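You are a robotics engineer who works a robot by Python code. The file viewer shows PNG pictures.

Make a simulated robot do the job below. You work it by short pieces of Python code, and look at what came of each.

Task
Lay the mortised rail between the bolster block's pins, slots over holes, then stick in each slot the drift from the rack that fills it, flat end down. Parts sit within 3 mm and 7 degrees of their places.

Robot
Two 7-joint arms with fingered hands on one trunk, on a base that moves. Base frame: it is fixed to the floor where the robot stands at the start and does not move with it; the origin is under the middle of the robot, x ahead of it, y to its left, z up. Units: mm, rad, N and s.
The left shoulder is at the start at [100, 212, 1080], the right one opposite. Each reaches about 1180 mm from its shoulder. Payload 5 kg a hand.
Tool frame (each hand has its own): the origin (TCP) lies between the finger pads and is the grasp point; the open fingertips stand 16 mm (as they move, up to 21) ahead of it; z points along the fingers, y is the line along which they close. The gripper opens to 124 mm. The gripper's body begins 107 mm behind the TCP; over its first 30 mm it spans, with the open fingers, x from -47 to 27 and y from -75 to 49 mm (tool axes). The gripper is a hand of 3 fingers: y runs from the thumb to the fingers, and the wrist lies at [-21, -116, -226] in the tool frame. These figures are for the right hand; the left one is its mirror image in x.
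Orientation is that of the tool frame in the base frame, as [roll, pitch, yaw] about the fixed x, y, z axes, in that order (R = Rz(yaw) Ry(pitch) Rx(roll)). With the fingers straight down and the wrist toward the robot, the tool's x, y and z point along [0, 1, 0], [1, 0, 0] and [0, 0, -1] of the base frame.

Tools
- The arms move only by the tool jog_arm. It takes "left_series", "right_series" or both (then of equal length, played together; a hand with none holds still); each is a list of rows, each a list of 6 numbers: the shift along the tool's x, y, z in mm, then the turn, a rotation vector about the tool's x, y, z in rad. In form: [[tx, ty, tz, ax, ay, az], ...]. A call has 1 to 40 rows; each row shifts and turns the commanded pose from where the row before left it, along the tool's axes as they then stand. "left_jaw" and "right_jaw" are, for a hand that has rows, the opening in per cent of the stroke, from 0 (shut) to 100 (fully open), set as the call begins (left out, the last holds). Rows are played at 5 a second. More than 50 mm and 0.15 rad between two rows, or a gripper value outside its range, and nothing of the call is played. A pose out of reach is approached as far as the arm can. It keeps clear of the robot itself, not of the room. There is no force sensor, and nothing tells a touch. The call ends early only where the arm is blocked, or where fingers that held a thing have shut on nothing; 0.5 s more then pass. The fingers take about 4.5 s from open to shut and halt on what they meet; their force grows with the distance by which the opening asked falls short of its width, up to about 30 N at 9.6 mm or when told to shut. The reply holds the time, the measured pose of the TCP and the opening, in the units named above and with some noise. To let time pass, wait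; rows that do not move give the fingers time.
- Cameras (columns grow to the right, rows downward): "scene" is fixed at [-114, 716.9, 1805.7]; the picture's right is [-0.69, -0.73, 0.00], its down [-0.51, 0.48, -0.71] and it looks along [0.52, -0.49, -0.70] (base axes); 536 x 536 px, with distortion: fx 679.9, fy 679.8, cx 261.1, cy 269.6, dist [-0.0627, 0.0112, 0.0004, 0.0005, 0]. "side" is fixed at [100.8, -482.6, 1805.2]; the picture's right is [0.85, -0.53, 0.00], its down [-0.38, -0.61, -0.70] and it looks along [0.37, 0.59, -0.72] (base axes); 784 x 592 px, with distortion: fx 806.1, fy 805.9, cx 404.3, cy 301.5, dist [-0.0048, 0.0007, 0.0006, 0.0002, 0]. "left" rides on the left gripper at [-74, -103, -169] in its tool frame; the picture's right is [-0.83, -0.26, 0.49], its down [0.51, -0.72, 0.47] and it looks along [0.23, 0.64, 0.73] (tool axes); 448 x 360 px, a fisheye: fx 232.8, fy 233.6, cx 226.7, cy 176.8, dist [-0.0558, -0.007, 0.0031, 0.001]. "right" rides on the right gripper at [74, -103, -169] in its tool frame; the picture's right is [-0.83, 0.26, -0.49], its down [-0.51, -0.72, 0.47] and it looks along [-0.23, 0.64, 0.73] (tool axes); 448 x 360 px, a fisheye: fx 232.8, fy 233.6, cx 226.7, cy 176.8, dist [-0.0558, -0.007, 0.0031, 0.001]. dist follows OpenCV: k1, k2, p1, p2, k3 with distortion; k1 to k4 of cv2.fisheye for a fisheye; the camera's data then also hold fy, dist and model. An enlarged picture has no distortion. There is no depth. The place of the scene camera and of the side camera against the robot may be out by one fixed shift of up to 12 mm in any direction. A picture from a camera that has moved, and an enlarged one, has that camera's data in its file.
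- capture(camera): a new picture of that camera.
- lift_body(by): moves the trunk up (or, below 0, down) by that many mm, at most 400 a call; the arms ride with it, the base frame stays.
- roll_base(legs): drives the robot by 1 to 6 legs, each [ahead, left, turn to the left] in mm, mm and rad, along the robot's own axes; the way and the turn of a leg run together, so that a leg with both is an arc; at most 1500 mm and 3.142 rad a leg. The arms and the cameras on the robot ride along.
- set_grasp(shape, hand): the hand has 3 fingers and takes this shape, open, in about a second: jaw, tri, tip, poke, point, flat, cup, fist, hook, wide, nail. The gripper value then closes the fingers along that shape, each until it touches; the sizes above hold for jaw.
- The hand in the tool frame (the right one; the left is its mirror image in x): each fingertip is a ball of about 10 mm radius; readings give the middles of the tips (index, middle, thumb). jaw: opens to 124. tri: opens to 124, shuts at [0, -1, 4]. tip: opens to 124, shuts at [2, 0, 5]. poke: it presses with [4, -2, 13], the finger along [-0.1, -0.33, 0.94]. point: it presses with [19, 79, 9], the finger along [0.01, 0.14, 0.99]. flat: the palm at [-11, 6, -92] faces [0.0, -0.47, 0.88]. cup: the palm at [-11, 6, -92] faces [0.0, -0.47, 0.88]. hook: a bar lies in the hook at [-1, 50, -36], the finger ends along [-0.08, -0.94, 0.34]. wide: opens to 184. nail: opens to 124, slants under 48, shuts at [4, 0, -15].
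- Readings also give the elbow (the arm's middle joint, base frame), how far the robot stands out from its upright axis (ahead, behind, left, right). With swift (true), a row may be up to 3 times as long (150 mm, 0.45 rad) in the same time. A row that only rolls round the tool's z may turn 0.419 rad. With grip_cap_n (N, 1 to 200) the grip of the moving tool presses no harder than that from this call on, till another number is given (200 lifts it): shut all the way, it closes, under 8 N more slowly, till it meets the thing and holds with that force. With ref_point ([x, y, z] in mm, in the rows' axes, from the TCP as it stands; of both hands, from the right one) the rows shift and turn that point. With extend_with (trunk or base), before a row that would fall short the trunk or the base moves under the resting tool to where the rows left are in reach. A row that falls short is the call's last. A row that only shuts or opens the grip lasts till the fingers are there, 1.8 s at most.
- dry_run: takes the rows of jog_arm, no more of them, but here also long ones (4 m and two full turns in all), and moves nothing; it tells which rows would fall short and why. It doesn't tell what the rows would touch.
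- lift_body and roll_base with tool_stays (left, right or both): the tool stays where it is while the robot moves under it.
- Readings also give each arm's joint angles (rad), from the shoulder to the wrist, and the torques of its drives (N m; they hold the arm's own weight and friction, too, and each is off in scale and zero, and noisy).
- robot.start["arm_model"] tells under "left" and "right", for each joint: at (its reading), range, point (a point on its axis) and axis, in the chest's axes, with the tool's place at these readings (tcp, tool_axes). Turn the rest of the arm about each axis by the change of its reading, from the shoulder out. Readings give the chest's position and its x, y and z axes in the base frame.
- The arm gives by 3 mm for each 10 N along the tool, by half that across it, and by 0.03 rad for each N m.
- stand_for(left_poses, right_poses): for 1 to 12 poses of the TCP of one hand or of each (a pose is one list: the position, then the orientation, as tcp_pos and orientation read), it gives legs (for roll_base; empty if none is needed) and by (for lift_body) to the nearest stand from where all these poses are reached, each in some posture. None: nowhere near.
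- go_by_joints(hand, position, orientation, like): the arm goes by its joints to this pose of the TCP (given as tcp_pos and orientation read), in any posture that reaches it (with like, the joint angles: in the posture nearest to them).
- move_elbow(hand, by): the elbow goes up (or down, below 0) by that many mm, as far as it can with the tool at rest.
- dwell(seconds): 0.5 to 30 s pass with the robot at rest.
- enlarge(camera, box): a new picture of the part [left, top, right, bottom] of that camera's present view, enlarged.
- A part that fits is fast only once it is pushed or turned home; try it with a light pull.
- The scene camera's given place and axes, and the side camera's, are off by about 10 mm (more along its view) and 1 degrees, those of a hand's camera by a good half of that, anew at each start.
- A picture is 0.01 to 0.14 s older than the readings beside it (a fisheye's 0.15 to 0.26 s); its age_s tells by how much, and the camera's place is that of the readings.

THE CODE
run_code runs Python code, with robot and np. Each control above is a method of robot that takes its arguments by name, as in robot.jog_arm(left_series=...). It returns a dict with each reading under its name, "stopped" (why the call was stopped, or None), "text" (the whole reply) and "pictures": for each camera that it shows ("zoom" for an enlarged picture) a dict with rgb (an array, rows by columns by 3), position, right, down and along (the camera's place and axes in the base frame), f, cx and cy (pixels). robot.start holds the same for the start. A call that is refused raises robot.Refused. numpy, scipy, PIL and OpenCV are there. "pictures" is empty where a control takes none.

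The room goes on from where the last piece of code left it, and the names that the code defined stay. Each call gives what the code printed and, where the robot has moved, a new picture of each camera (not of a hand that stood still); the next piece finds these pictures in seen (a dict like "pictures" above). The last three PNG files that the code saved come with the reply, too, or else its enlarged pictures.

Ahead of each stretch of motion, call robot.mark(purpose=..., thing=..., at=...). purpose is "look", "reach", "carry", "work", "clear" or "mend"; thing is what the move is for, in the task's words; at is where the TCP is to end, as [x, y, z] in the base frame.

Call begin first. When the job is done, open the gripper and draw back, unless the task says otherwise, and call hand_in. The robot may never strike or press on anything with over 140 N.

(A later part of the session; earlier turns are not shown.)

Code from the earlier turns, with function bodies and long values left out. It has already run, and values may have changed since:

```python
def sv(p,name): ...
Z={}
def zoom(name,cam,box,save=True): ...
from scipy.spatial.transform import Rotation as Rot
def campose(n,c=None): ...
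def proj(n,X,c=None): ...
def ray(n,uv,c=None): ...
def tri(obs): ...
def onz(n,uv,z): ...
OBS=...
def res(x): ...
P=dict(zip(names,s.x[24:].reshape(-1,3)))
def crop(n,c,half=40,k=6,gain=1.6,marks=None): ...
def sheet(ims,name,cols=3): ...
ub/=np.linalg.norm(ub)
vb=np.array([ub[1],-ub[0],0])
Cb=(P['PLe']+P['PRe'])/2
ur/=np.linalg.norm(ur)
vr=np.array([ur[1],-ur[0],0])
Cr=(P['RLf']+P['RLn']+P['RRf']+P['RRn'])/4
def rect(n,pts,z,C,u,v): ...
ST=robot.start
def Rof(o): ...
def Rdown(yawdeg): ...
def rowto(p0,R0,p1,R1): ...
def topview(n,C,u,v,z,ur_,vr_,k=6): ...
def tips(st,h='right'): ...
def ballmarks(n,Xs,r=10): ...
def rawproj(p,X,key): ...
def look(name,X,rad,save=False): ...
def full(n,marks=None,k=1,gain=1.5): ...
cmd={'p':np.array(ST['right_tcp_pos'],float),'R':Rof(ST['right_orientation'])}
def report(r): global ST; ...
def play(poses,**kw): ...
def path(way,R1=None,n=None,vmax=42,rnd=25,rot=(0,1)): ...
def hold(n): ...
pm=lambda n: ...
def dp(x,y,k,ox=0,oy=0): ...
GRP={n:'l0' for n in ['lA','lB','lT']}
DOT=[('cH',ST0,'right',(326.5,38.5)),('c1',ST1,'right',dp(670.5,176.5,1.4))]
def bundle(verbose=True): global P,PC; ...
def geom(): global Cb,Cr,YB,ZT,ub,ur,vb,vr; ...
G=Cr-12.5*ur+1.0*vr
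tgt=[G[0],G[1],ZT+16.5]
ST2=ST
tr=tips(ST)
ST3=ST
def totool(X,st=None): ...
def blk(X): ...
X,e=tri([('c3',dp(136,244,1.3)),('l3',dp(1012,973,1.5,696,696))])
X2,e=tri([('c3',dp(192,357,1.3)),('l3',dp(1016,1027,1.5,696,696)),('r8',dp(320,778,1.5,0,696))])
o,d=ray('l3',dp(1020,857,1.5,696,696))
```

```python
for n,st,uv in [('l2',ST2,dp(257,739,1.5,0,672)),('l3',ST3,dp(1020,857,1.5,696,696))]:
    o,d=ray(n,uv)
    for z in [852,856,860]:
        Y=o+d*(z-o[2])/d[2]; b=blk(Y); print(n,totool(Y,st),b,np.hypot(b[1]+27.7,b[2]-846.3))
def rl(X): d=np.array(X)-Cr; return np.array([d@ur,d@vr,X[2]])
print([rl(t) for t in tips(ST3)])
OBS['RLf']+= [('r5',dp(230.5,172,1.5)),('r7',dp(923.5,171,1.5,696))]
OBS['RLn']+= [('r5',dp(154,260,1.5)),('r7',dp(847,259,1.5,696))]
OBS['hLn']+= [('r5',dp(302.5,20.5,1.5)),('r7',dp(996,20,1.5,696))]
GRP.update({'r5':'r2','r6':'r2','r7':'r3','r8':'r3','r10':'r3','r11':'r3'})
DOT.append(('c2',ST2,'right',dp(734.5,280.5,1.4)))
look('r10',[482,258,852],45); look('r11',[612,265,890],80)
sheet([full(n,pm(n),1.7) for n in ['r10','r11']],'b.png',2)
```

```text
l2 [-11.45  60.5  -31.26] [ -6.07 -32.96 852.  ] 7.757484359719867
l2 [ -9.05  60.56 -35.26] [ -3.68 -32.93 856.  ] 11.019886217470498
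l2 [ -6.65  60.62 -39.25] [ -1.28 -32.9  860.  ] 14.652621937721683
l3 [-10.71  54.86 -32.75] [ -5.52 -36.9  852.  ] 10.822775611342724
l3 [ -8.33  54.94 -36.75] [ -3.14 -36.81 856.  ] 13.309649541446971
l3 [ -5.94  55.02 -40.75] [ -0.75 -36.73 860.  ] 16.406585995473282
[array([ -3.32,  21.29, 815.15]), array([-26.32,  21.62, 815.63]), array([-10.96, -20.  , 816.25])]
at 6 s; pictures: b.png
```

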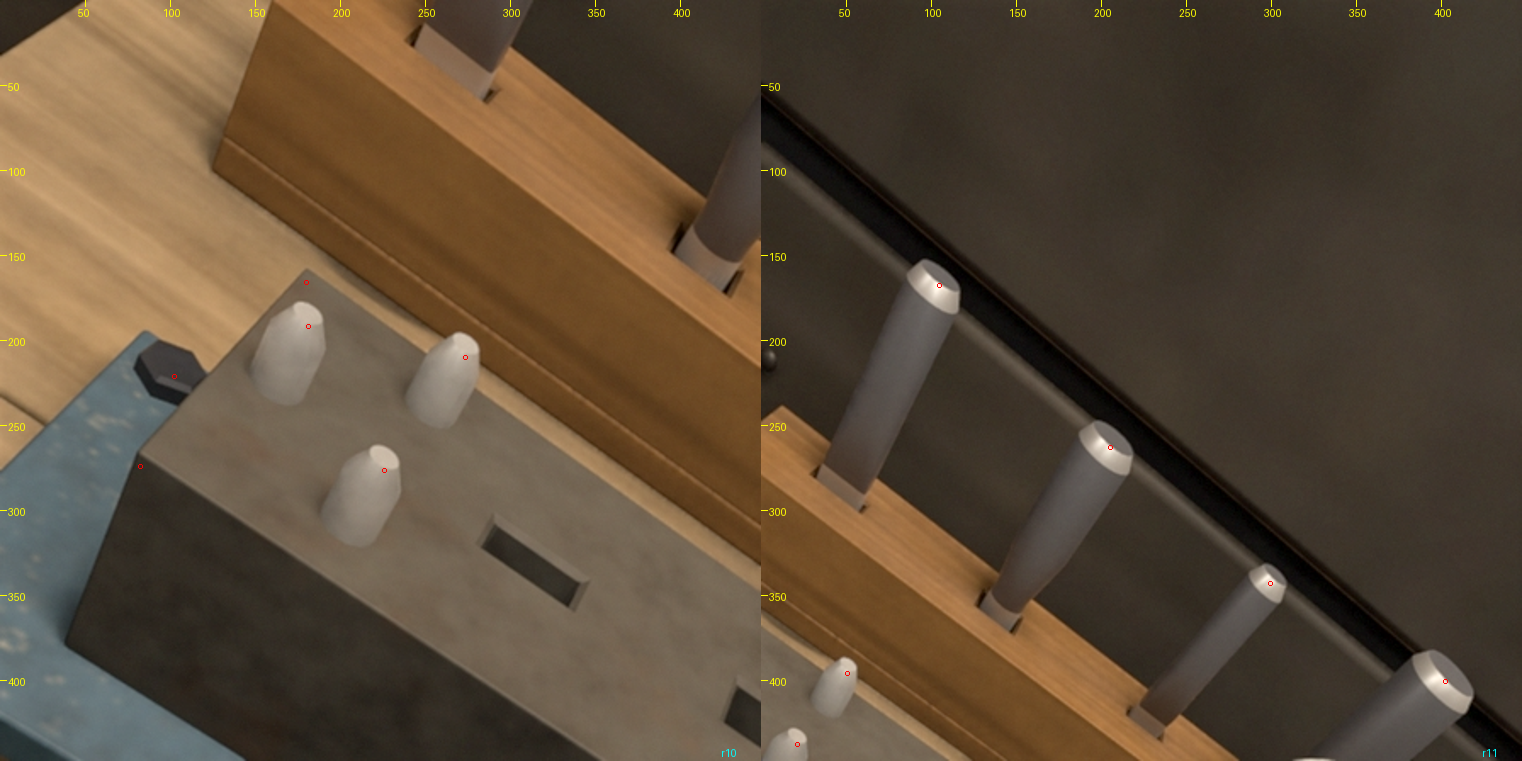

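```python
for k,o in {'PLe':('r10',dp(307.5,313,1.7)),'PLf':('r10',dp(465,344,1.7)),'PLn':('r10',dp(384.5,457,1.7)),'BLf':('r10',dp(306,268,1.7)),'BLn':('r10',dp(139,452,1.7)),
 'D1':('r11',dp(938.5,275,1.7,761)),'D2':('r11',dp(1110.5,437.5,1.7,761)),'D3':('r11',dp(1272,573,1.7,761)),'D4':('r11',dp(1447,671,1.7,761))}.items(): OBS[k].append(o)
bundle(); geom()
print([rl(t) for t in tips(ST3)])
```

```text
cost 66.89310364522362 187 dot [  78.89 -101.19 -175.51] sd [0.65 0.56 0.91]
s [-14.54  -3.72  -8.97] [-0.55  0.04  0.32]
c [  2.01   1.75 -19.48] [-0.54  0.02  0.53]
l [ 2.64 -2.9  -2.14] [-0.09 -0.03  0.06]
r [3.82 3.22 1.84] [-0.14  0.07 -0.2 ]
l0 [ 0.03 -0.04 -0.03] [-0. -0.  0.]
r0 [ 0.03 -0.28 -0.01] [ 0.06 -0.03 -0.  ]
r1 [ 0.18 -0.22 -0.38] [ 0.05  0.05 -0.03]
r2 [-0.22  0.24  0.07] [-0.03 -0.03 -0.02]
r3 [0.06 0.3  0.35] [-0.08  0.01  0.05]
PLe [475.47 274.05 858.9 ] [ 0.07 -0.04  0.47]
PLf [495.7  259.97 858.88] [ 0.04 -0.03  0.47]
PLn [463.8  252.24 858.93] [ 0.06 -0.    0.48]
PRf [536.14  93.66 858.91] [-0.15  0.28  0.5 ]
PRn [504.29  85.91 858.97] [-0.12  0.32  0.48]
PRe [524.65  71.95 858.9 ] [-0.15  0.34  0.49]
BLf [500.55 287.53 846.64] [ 0.09 -0.06  0.58]
BLn [446.78 274.36 846.61] [ 0.11 -0.01  0.53]
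BRf [553.33  71.44 846.65] [-0.18  0.32  0.54]
BRn [499.45  58.36 846.66] [-0.13  0.38  0.53]
D1 [597.77 319.76 897.79] [-0.07 -0.19  0.56]
D2 [611.85 261.7  894.89] [-0.13 -0.07  0.52]
D3 [626.07 203.74 894.77] [-0.23  0.02  0.61]
D4 [639.94 145.77 904.86] [-0.31  0.14  0.61]
D5 [654.12  87.57 900.88] [-0.37  0.21  0.59]
RRf [441.01  72.93 815.14] [0.01 0.41 0.49]
RRn [418.54  67.58 815.19] [0.03 0.44 0.48]
RLf [393.97 265.78 815.26] [0.24 0.09 0.54]
RLn [371.32 260.11 815.23] [0.03 0.2  0.5 ]
hLf [505.16 303.29 812.62] [ 0.12 -0.01  0.53]
hLn [435.51 286.16 812.65] [0.11 0.03 0.5 ]
hRf [564.56  59.48 812.57] [-0.14  0.36  0.52]
hRn [494.85  42.6  812.57] [-0.08  0.44  0.5 ]
cH [0.76 0.89]
cH [0.65 0.49]
cH [ 0.48 -1.01]
c1 [1.58 2.02]
c1 [1.45 2.29]
c1 [ 1.72 -0.67]
sT [ 2.51 -0.03]
s1 [-1.07 -0.94]
rT [ 3.2  -5.13]
r4 [-0.93  0.53]
r4 [ 1.05 -0.2 ]
lT [-0.15 -0.12]
sH [-1.02 -1.58]
sH [-0.44  0.23]
block yaw 13.704327620206312 [500.01 172.96 858.92] 207.99750655781537 32.82802007360037
rail len 198.37410043164152 23.097281509320624
rail yaw 13.744072515338232 [406.21 166.6  815.2 ]
table 802.0295801069454
[array([ -3.57,  21.15, 815.15]), array([-26.57,  21.48, 815.63]), array([-11.23, -20.14, 816.25])]
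at 6 s; pictures: none, as the robot has not moved
```

```python
def rot(ax,deg): return Rot.from_rotvec(np.array(ax,float)*np.radians(deg)).as_matrix()
R1=rot(ur,-2.5)@cmd['R']; tgt=cmd['p']+[0,0,-4.2]-0.5*vr
robot.mark(purpose='reach',thing='mortised rail',at=[float(a) for a in tgt])
r=play(path([tgt],R1,n=4),right_jaw=26)
print([rl(t) for t in tips(ST)])
tr=tips(ST); ST4=ST
look('c5',G+[10,0,10],60); look('r12',tr.mean(0),50); look('l5',G+[20,0,10],55); look('s5',tr[2],55)
sheet([full('c5',None,1.3,2.8),full('s5',None,1,3)]+[full(n,None,1.5,2.5) for n in ['r12','l5']],'b.png',2)
```

```text
t 7.8 stopped None pos [408.9, 154.8, 816.2] cmd [409.59 154.29 813.89] ori [3.101, -0.002, 1.812] dR [0.07 0.2  0.07]
 gap 31.6 [[8.9, 24.2, 3.8], [-15.0, 24.0, 3.7], [0.5, -23.3, 2.5]] tq [30.11, 2.31, 13.05, 0.06, -0.39, -0.34, 0.17]
 q [2.36, 0.089, -1.789, 2.471, 0.932, -1.709, 2.166] elbow [573.8, -219.1, 1146.7] chest [83.6, 0.1, 1092.7] L [520.4, 457.1, 1060.3] [-0.8, 2.2, 0.001]
[array([ -3.16,  24.13, 813.4 ]), array([-27.06,  23.96, 813.45]), array([-11.63, -23.37, 812.76])]
at 8 s; pictures: scene, right, side, b.png
```

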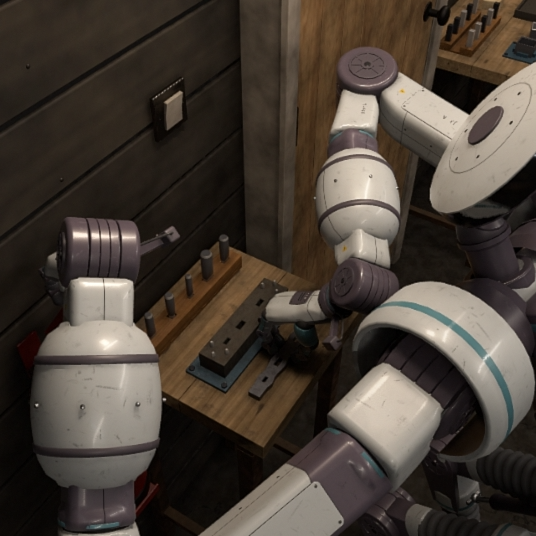

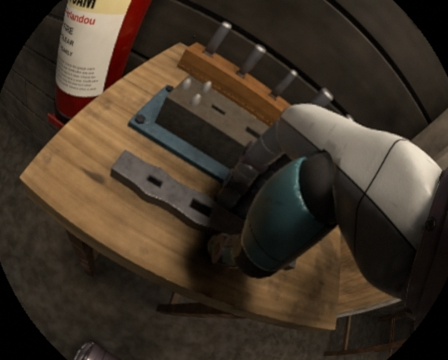

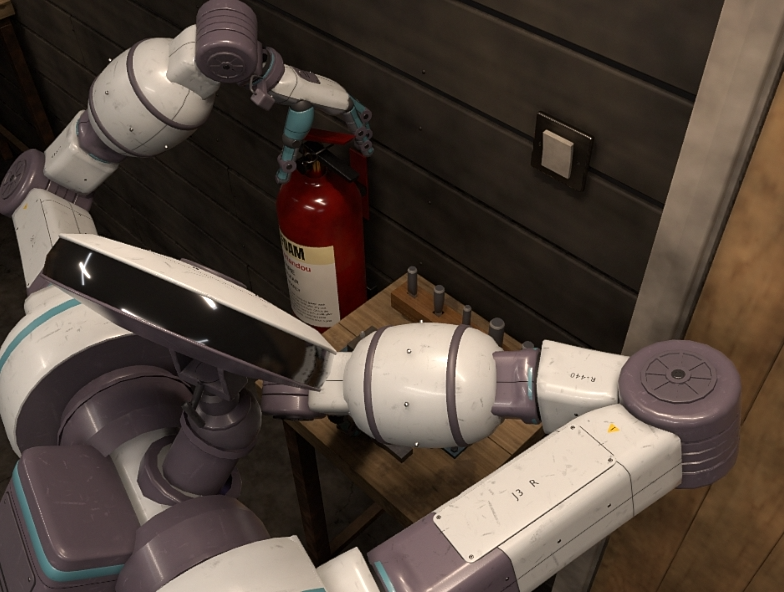

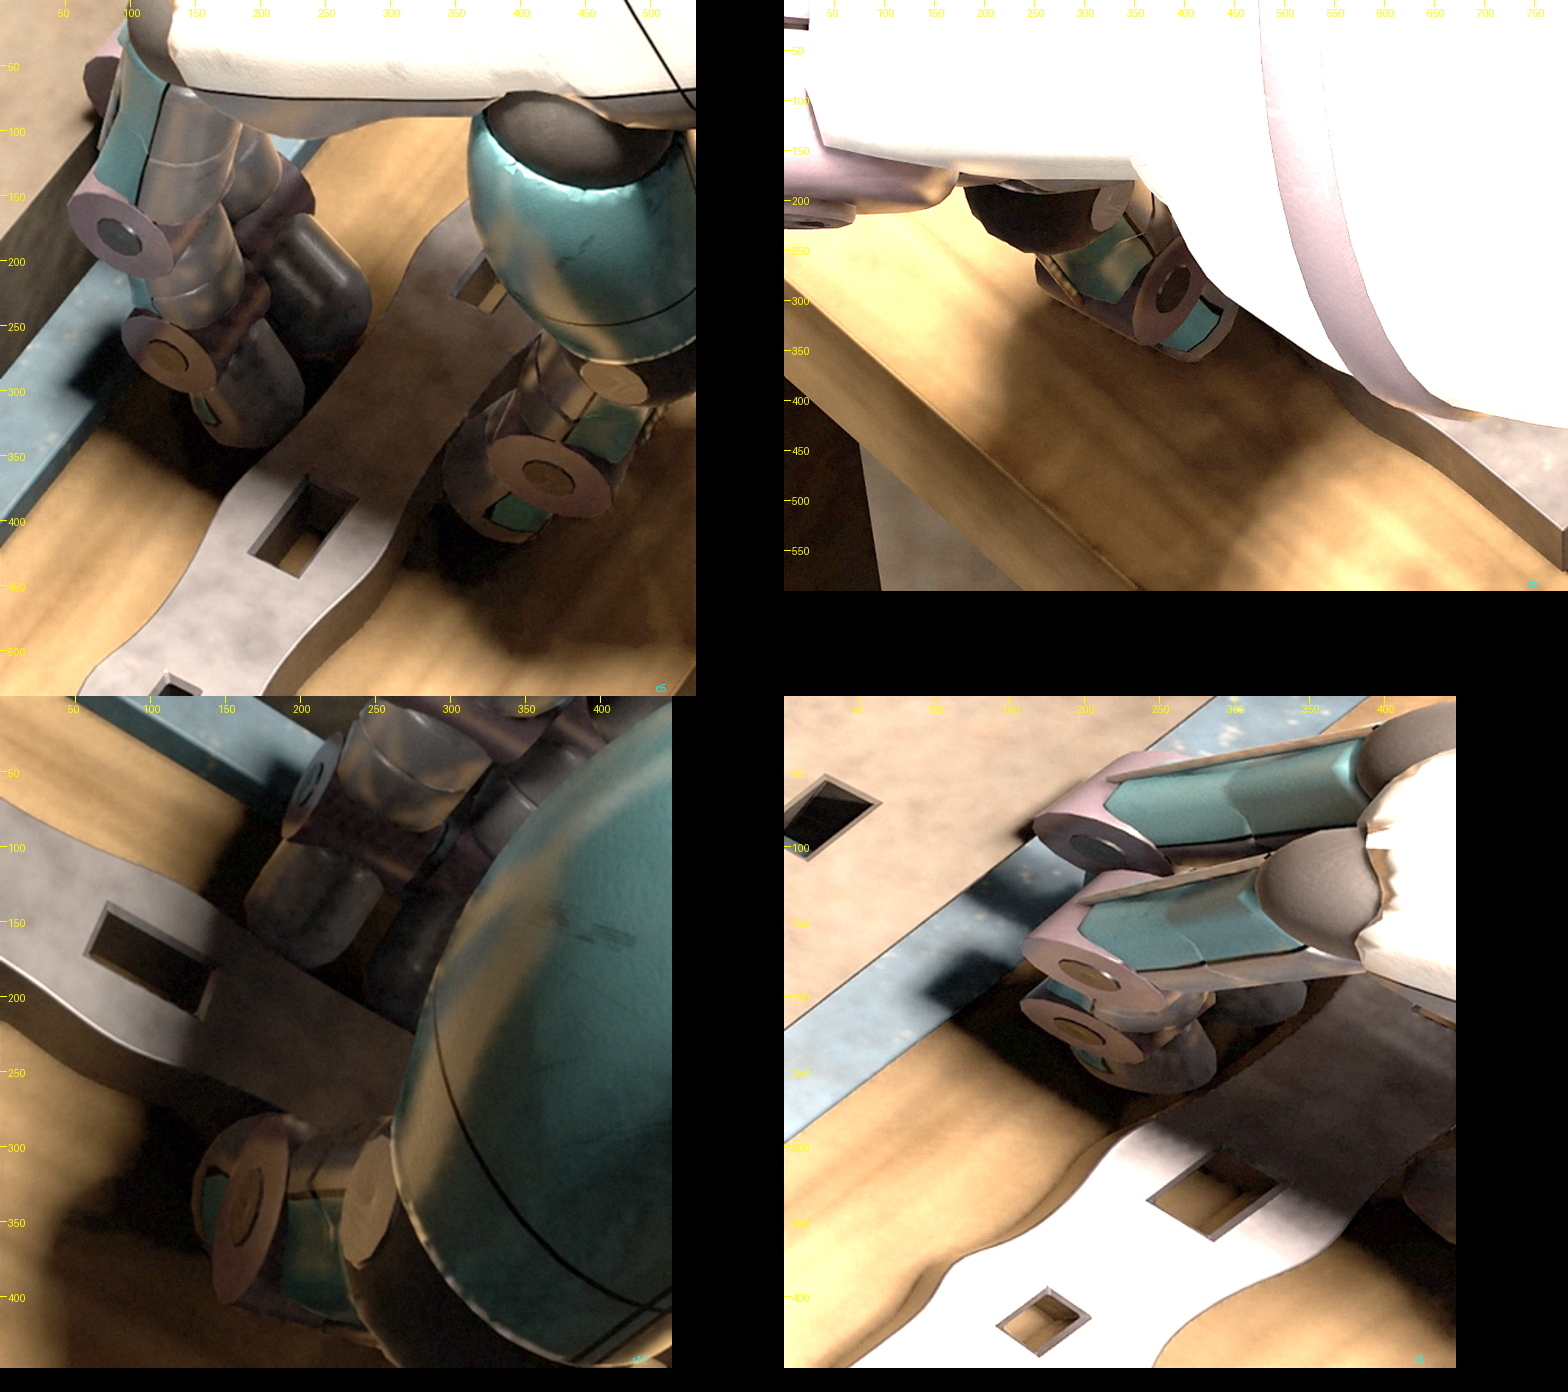

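```python
r=play([(cmd['p']+[0,0,0.6],cmd['R'])]*3,right_jaw=0)
print([rl(t) for t in tips(ST)])
ST5=ST
look('c6',Cr,105); look('r13',[396,215,815],65)
sheet([full('c6',pm('c6'),1.3,2.2),full('r13',pm('r13'),1.55,2)],'b.png',2)
```

```text
t 9.3 stopped None pos [407.7, 154.4, 816.5] cmd [409.59 154.29 814.49] ori [3.101, -0.002, 1.812] dR [0.07 0.2  0.07]
 gap 17.7 [[8.1, 17.9, 4.9], [-15.0, 19.2, 4.9], [-1.1, -18.5, 2.4]] tq [30.9, 2.65, 12.44, -1.0, -0.85, -0.96, 0.2]
 q [2.36, 0.086, -1.787, 2.471, 0.934, -1.71, 2.168] elbow [575.1, -220.6, 1146.9] chest [83.4, 0.1, 1092.7] L [520.1, 457.0, 1060.5] [-0.8, 2.2, 0.001]
[array([ -4.07,  16.62, 812.35]), array([-27.17,  17.95, 812.35]), array([-13.32, -19.84, 813.35])]
at 9 s; pictures: scene, right, side, b.png
```

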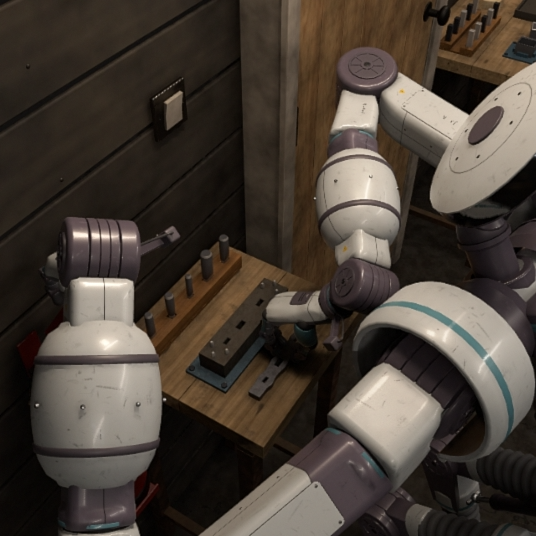

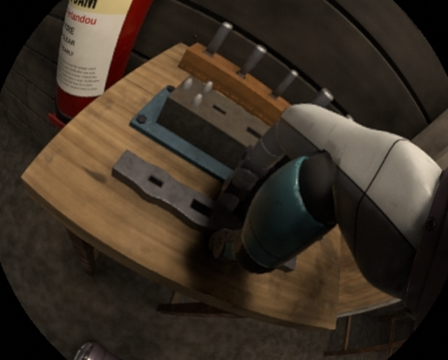

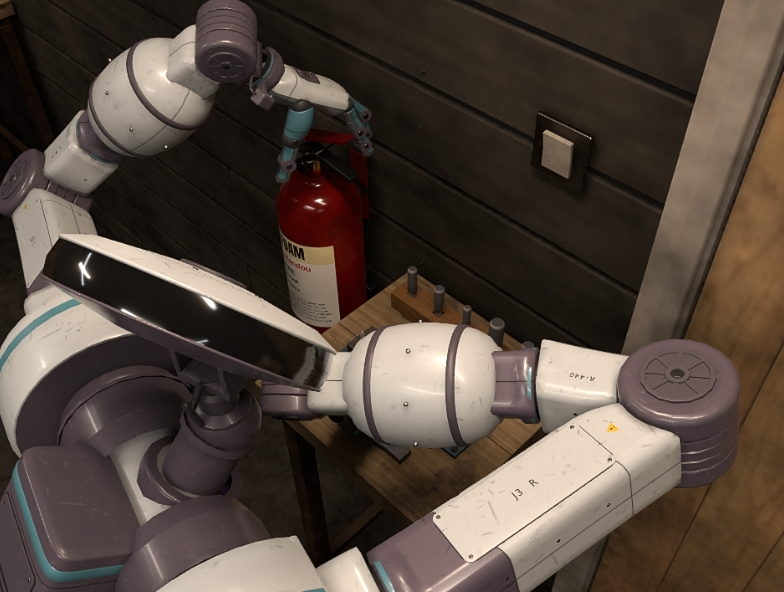

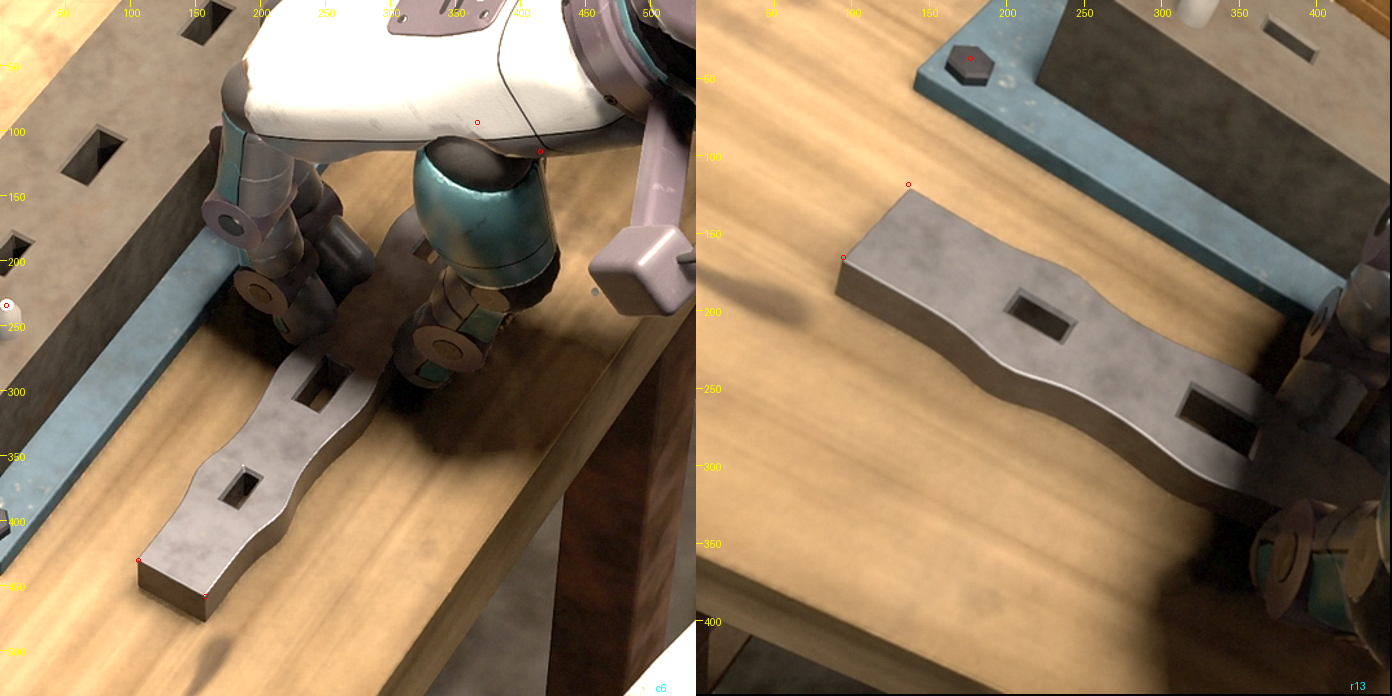

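```python
dest=np.array(ST['right_tcp_pos'])+(Cb-Cr)*[1,1,0]+[0,0,44.8]
robot.mark(purpose='carry',thing='mortised rail',at=[float(a) for a in dest])
r=play(path([cmd['p']+[0,0,18]-1.5*vr],n=4))
ST6=ST
look('c7',Cr+[0,0,15],105); look('r14',[396,215,830],65)
sheet([full('c7',pm('c7'),1.3,2.2),full('r14',pm('r14'),1.55,2)],'b.png',2)
```

```text
t 10.6 stopped None pos [407.0, 155.0, 835.0] cmd [408.14 153.94 832.49] ori [3.095, -0.002, 1.811] dR [ 0.15 -0.14  0.01]
 gap 13.6 [[7.9, 8.9, 1.8], [-14.8, 6.9, 0.9], [-0.3, -3.0, -1.5]] tq [30.86, 2.61, 15.21, -0.88, -1.03, -0.77, 0.3]
 q [2.377, 0.093, -1.744, 2.477, 0.974, -1.724, 2.155] elbow [575.2, -218.7, 1155.1] chest [83.6, 0.2, 1092.7] L [520.4, 457.1, 1060.4] [-0.8, 2.2, 0.001]
at 11 s; pictures: scene, right, side, b.png
```

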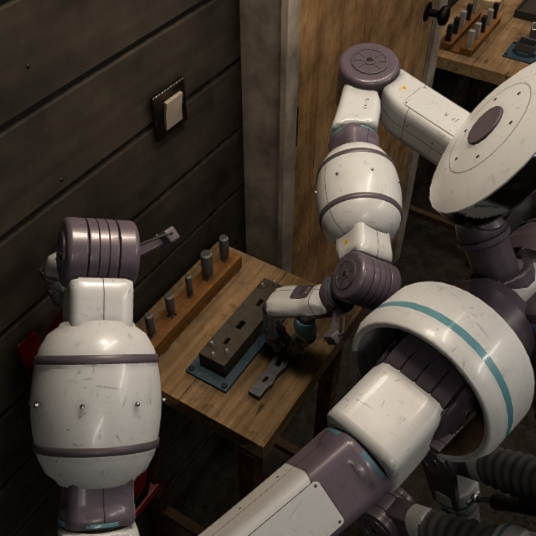

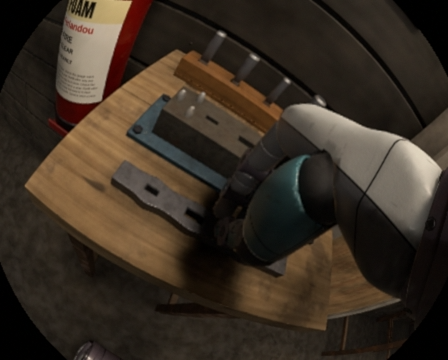

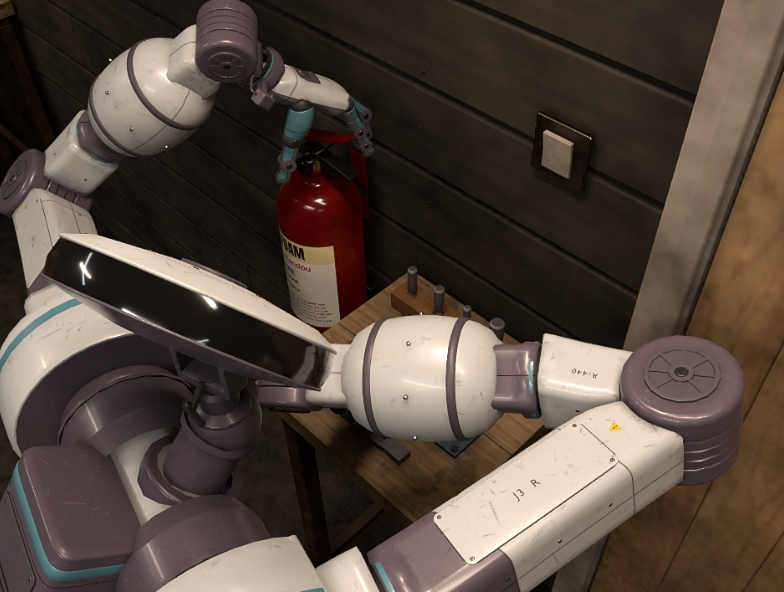

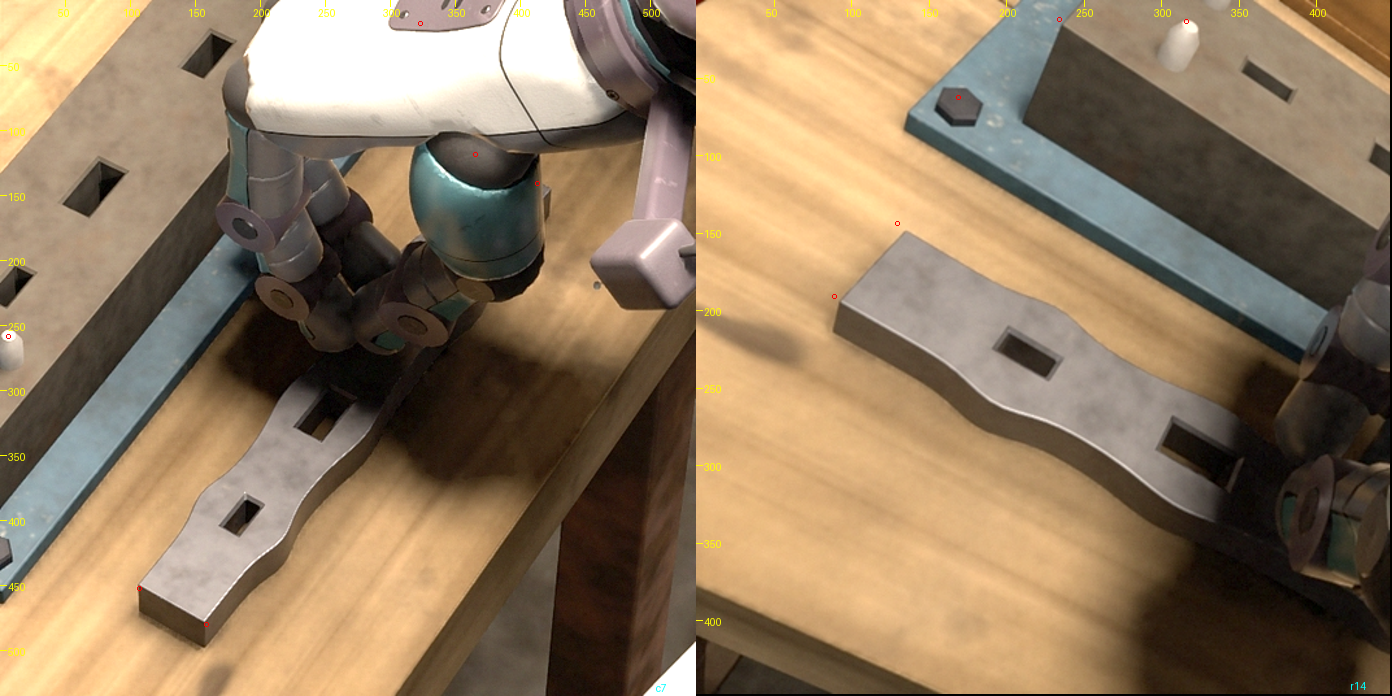

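```python
def crop2(n,c,half,k,g=0.55,marks=None):
    old=Z[n]['rgb']; Z[n]=dict(Z[n]); Z[n]['rgb']=(255*(old/255.)**g).astype(np.uint8)
    I=crop(n,c,half,k,1.5,marks); Z[n]['rgb']=old; return I
tr=tips(ST)
look('c8',tr.mean(0),45); look('r15',tr.mean(0),35); look('l8',tr.mean(0),35)
sheet([crop2('c6',(275,235),90,4,marks=ballmarks('c6',tips(ST5),8.5)),crop2('r13',(380,310),90,4),crop2('c5',(280,310),180,2,marks=ballmarks('c5',tips(ST4),8.5)),crop2('c3',(280,310),180,2)],'a.png',2)
sheet([crop2('c8',(268,268),268,1),crop2('r15',(224,224),224,1),crop2('l8',(224,224),224,1)],'b.png',3)
```

```text
at 11 s; pictures: a.png, b.png
```

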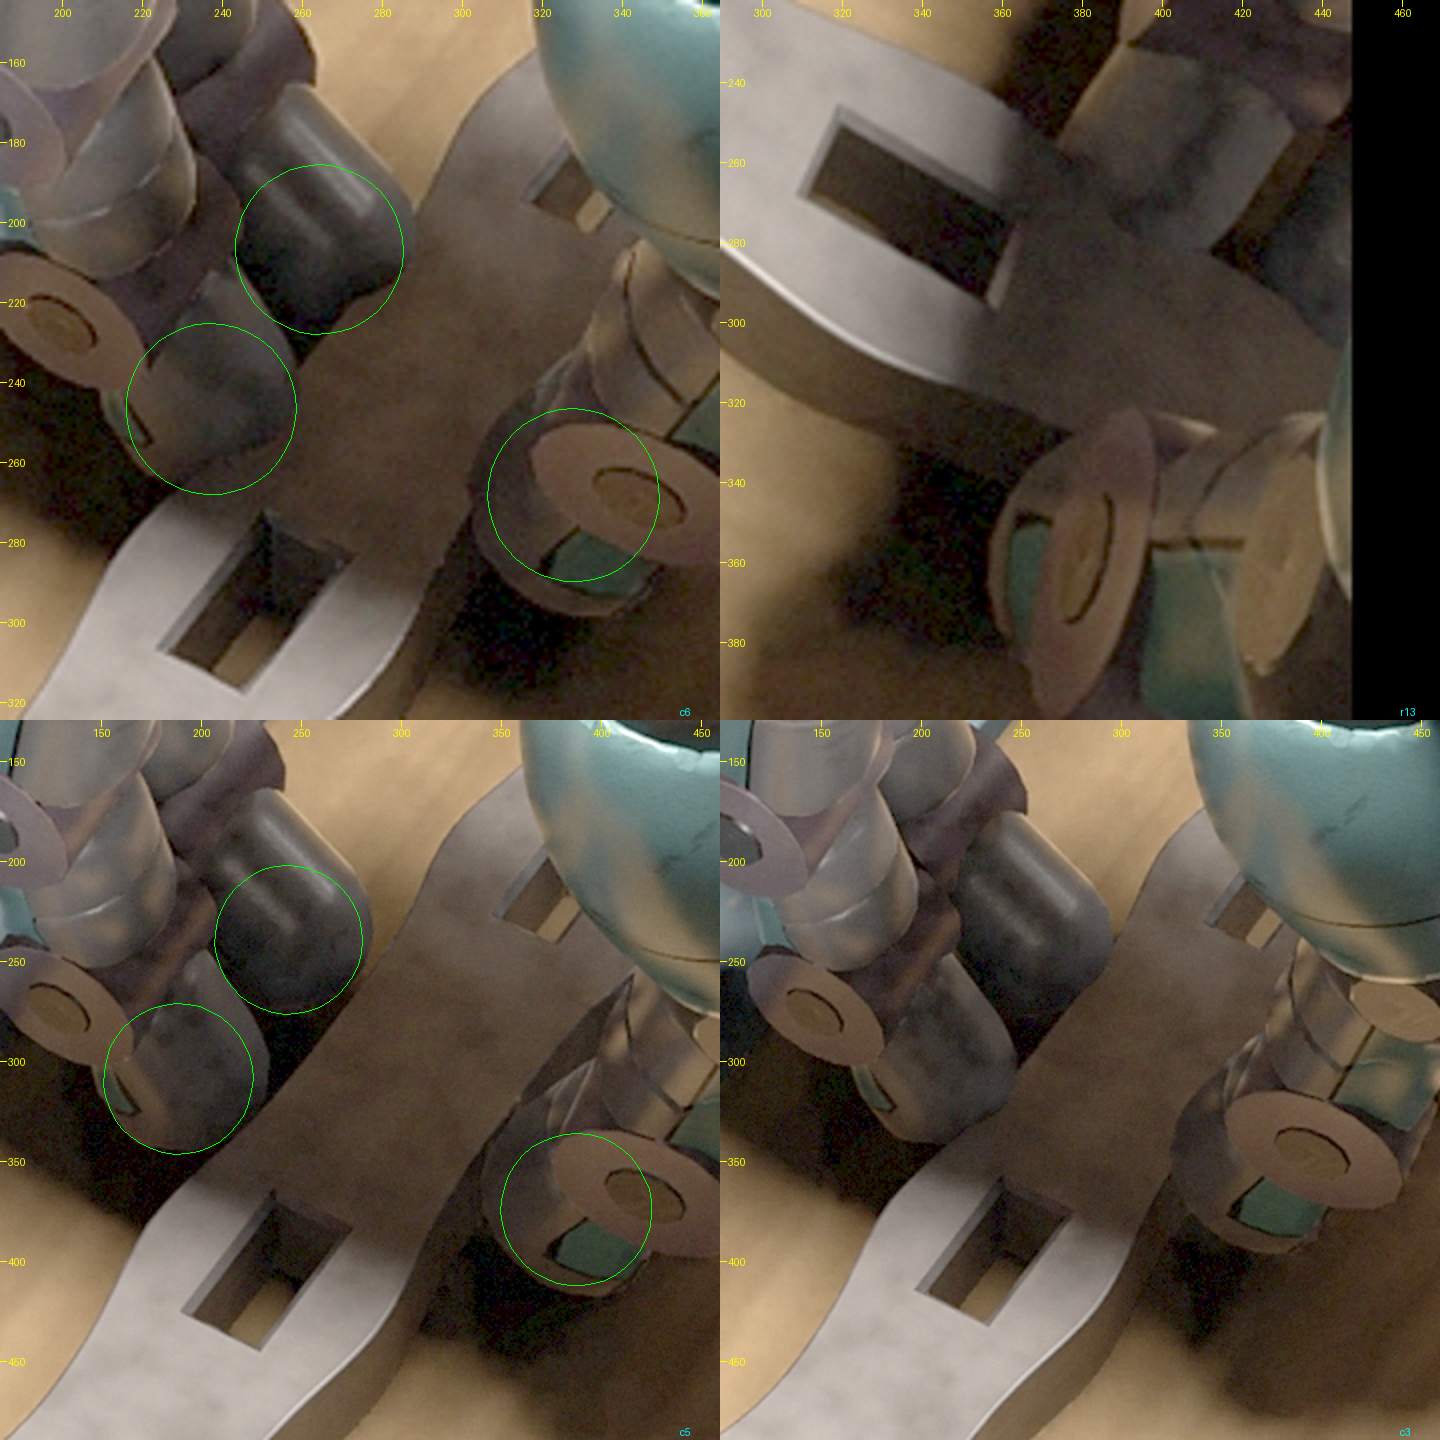

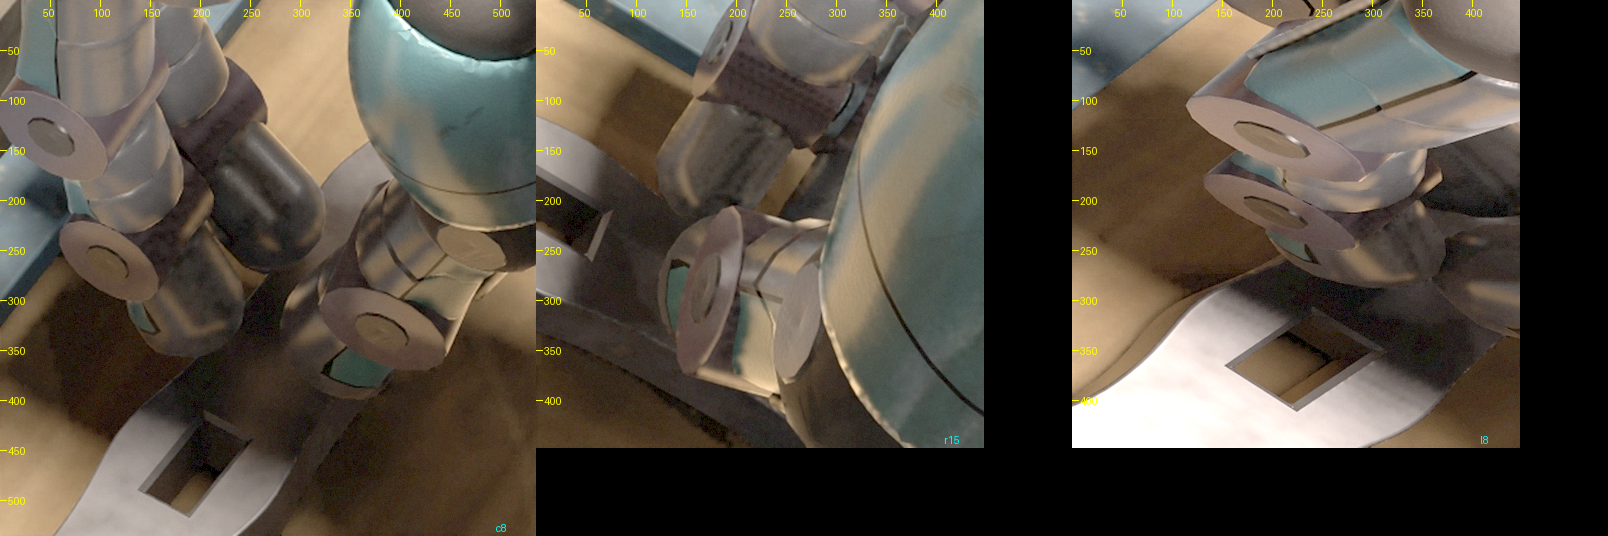

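```python
def now():
    r=robot.dry_run(right_series=[[0,0,0,0,0,0]]); return r
r=now(); print(r['right_tcp_pos'],r['right_orientation'],r['right_finger_gap'],r['right_fingertips'],r['time'])
robot.mark(purpose='mend',thing='mortised rail',at=[408.,157.,813.5])
r=play(hold(1),right_jaw=26)
r=now(); print(r['right_tcp_pos'],r['right_orientation'],r['right_finger_gap'],r['right_fingertips'],r['time'])
```

```text
Traceback (most recent call last):
  File "code24", line 4, in <module>
    r=now(); print(r['right_tcp_pos'],r['right_orientation'],r['right_finger_gap'],r['right_fingertips'],r['time'])
                   ~^^^^^^^^^^^^^^^^^
KeyError: 'right_tcp_pos'
at 11 s; pictures: scene, side
```

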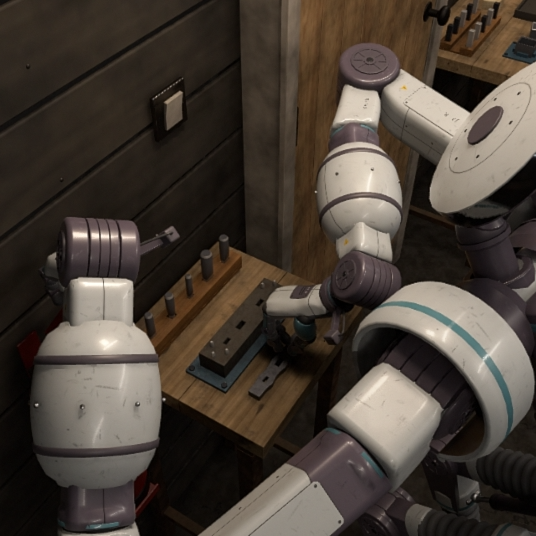

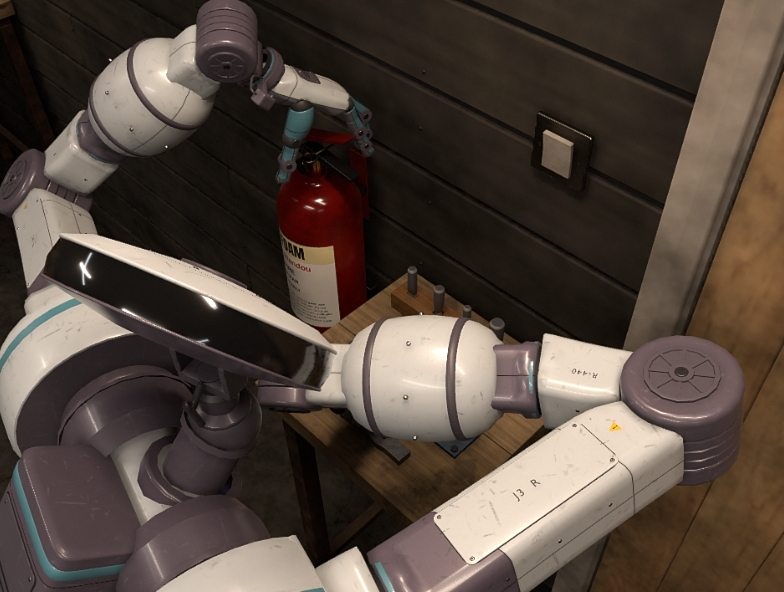

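```python
print(robot.capture(camera='right').keys())
robot.mark(purpose='mend',thing='mortised rail',at=[408.,157.,813.5])
r=play(hold(1),right_jaw=26)
tr=tips(ST); ST7=ST
look('c9',tr.mean(0),50); look('r16',tr.mean(0),45); look('l9',tr.mean(0),45); look('s9',tr[2],45)
sheet([crop2('c9',(268,268),268,1,marks=ballmarks('c9',tr,9)),crop2('r16',(224,224),224,1,marks=ballmarks('r16',tr,9)),crop2('l9',(224,224),224,1,marks=ballmarks('l9',tr,9)),crop2('s9',(392,295),268,1,marks=ballmarks('s9',tr,9))],'b.png',2)
X,e=tri([('c5',dp(170,355,1.3)),('l5',dp(1080,1029,1.5,784,696)),('r12',dp(313,780,1.5,0,696))]); print('ST4 index dip',X,e,totool(X,ST4),rl(X))
o,d=ray('l5',dp(1099,849,1.5,784,696))
for z in [852,856,860]:
    Y=o+d*(z-o[2])/d[2]; b=blk(Y); print(totool(Y,ST4),b,np.hypot(b[1]+27.7,b[2]-846.8))
```

```text
dict_keys(['stopped', 'text', 'taken', 'pictures'])
t 12.0 stopped None pos [407.6, 155.5, 832.2] cmd [408.14 153.94 832.49] ori [3.097, -0.001, 1.812] dR [ 0.07 -0.04  0.07]
 gap 30.4 [[8.7, 25.0, 5.5], [-16.1, 25.3, 5.2], [0.3, -25.8, 3.7]] tq [31.72, 2.87, 15.52, -0.76, -1.12, -0.79, 0.24]
 q [2.374, 0.093, -1.747, 2.477, 0.97, -1.724, 2.155] elbow [574.7, -218.5, 1153.8] chest [83.8, 0.2, 1092.7] L [520.6, 457.1, 1060.2] [-0.8, 2.2, 0.001]
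ST4 index dip [437.08 180.85 830.2 ] [0.3509705938505485, 0.5493645968223977, 0.7323854832792169] [ 18.59  34.13 -12.58] [  6.51  33.37 830.2 ]
[-10.27  57.15 -33.53] [ -6.29 -37.06 852.  ] 10.704862593200458
[ -7.88  57.4  -37.52] [ -3.91 -36.97 856.  ] 13.062853120435372
[ -5.49  57.65 -41.51] [ -1.52 -36.89 860.  ] 16.084033388405377
at 12 s; pictures: scene, right, side, b.png
```

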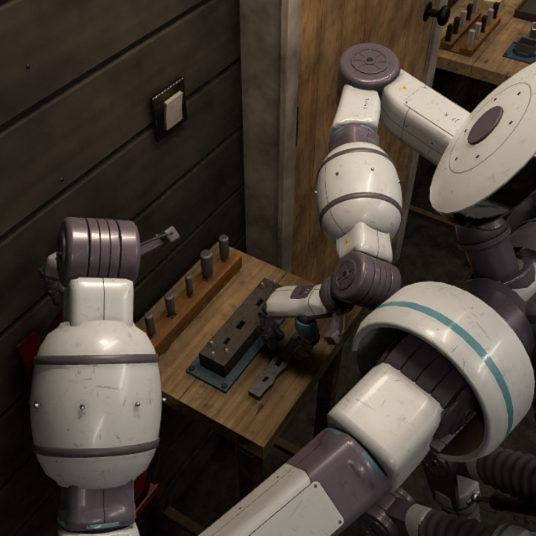

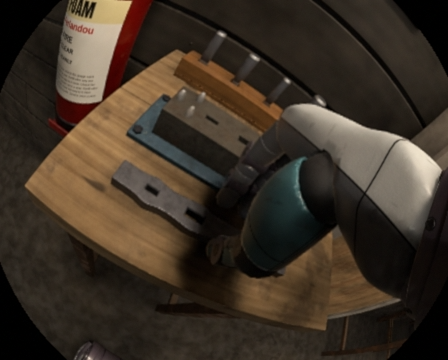

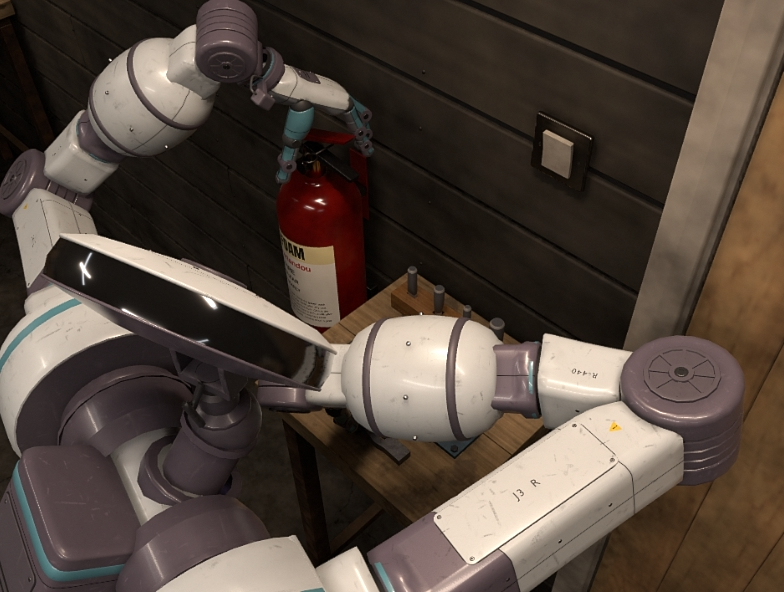

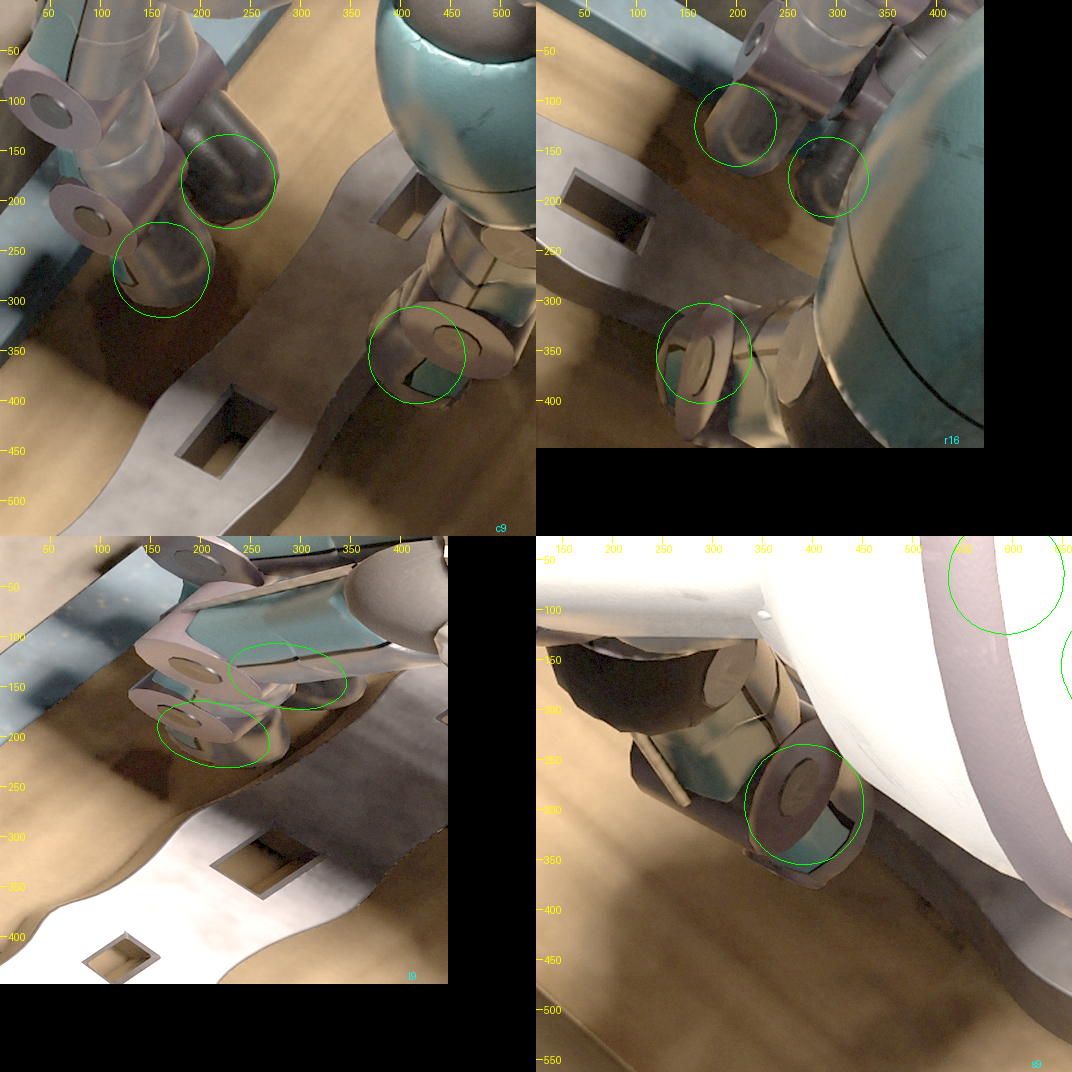

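```python
G=Cr-4*ur
robot.mark(purpose='mend',thing='mortised rail',at=[float(G[0]),float(G[1]),870.])
r=play(path([[G[0],G[1]-1.2,870]],Rdown(13.75),n=3))
r=robot.set_grasp(shape='nail',hand='right'); report(r)
r=play(hold(1),right_jaw=28)
```

```text
t 13.0 stopped None pos [406.3, 162.1, 868.5] cmd [407.16 161.52 870.  ] ori [-3.14, 0.001, 1.811] dR [-0.08  0.08  0.01]
 gap 30.3 [[8.7, 25.0, 5.5], [-16.1, 25.3, 5.2], [0.3, -25.8, 3.7]] tq [31.61, 3.77, 16.02, -1.68, -1.02, -0.85, 0.18]
 q [2.417, 0.108, -1.642, 2.449, 1.11, -1.71, 2.098] elbow [569.2, -225.6, 1173.9] chest [84.8, -0.2, 1090.7] L [520.6, 457.1, 1060.2] [-0.8, 2.2, 0.001]
t 13.9 stopped None pos [406.3, 162.1, 868.4] cmd [407.16 161.52 870.  ] ori [-3.14, 0.001, 1.811] dR [-0.08  0.08  0.01]
 gap 112.5 [[0.3, 70.7, 3.4], [-12.6, -4.4, -53.3], [0.1, -72.5, 1.5]] tq [31.3, 3.17, 15.61, -2.38, -1.19, -0.76, 0.21]
 q [2.417, 0.108, -1.642, 2.449, 1.11, -1.71, 2.098] elbow [569.5, -228.2, 1177.5] chest [84.8, -0.2, 1090.7] L [520.6, 457.1, 1060.2] [-0.8, 2.2, 0.001]
t 16.5 stopped None pos [406.4, 162.1, 868.4] cmd [407.16 161.52 870.  ] ori [-3.14, 0.001, 1.811] dR [-0.08  0.08  0.01]
 gap 33.5 [[4.0, 27.3, -13.8], [-11.4, -3.9, -57.2], [3.2, -27.5, -16.8]] tq [31.72, 2.69, 15.98, -2.37, -1.05, -0.81, 0.2]
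 q [2.417, 0.108, -1.642, 2.449, 1.11, -1.71, 2.098] elbow [569.5, -228.2, 1177.5] chest [84.8, -0.2, 1090.7] L [520.6, 457.1, 1060.2] [-0.8, 2.2, 0.001]
at 16 s; pictures: scene, right, side
```

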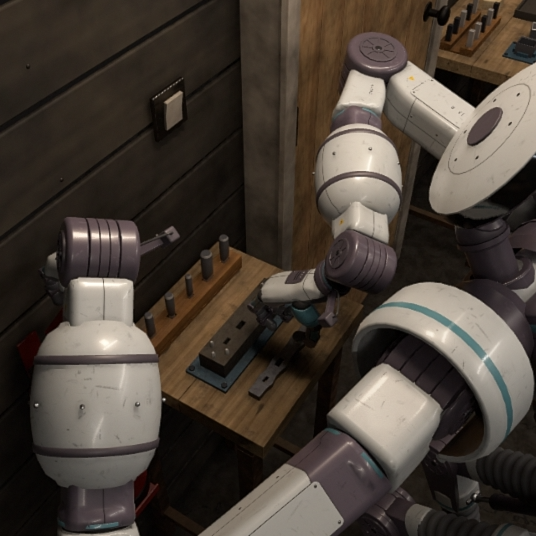

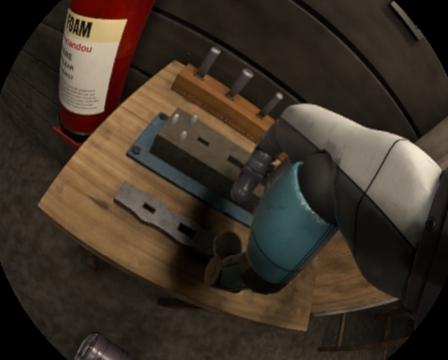

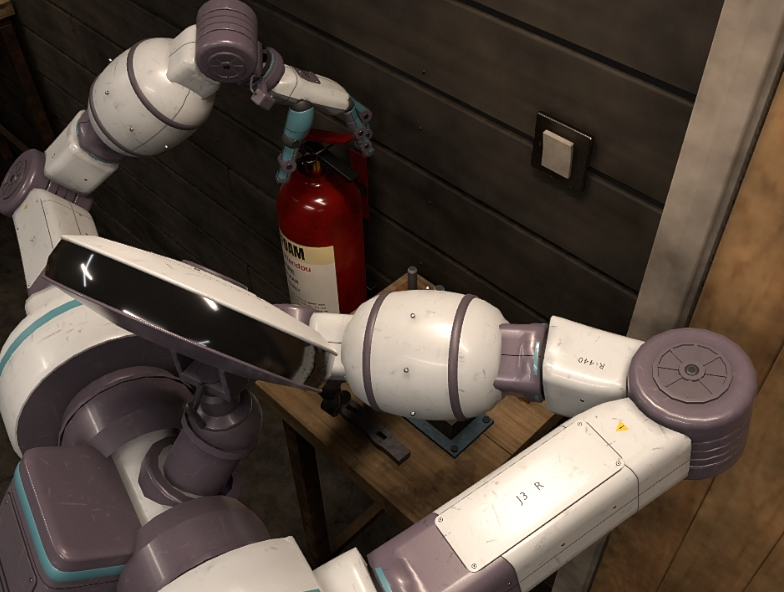

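```python
tr=tips(ST); ST8=ST
def T2W(x,st=None):
    st=st or ST; return np.array(st['right_tcp_pos'])+np.array(x)@Rof(st['right_orientation']).T
look('c10',T2W([5,35,-35]),50); look('r17',T2W([5,35,-35]),50); look('l10',T2W([5,35,-35]),45); look('s10',tr[2],45); look('c11',tr[2],45); look('r18',tr[2],35)
def fullg(n,marks=None,k=1,g=0.65):
    old=Z[n]['rgb']; Z[n]=dict(Z[n]); Z[n]['rgb']=(255*(old/255.)**g).astype(np.uint8)
    I=full(n,marks,k,1.25); Z[n]['rgb']=old; return I
sheet([fullg('c10',[proj('c10',t) for t in tr],1.25),fullg('r17',[proj('r17',t) for t in tr],1.5),fullg('l10',[proj('l10',t) for t in tr],1.5)],'a.png',3)
sheet([fullg('c11',[proj('c11',t) for t in tr],1.25),fullg('r18',[proj('r18',t) for t in tr],1.5),fullg('s10',[proj('s10',t) for t in tr],0.85)],'b.png',3)
```

```text
at 16 s; pictures: none, as the robot has not moved
```

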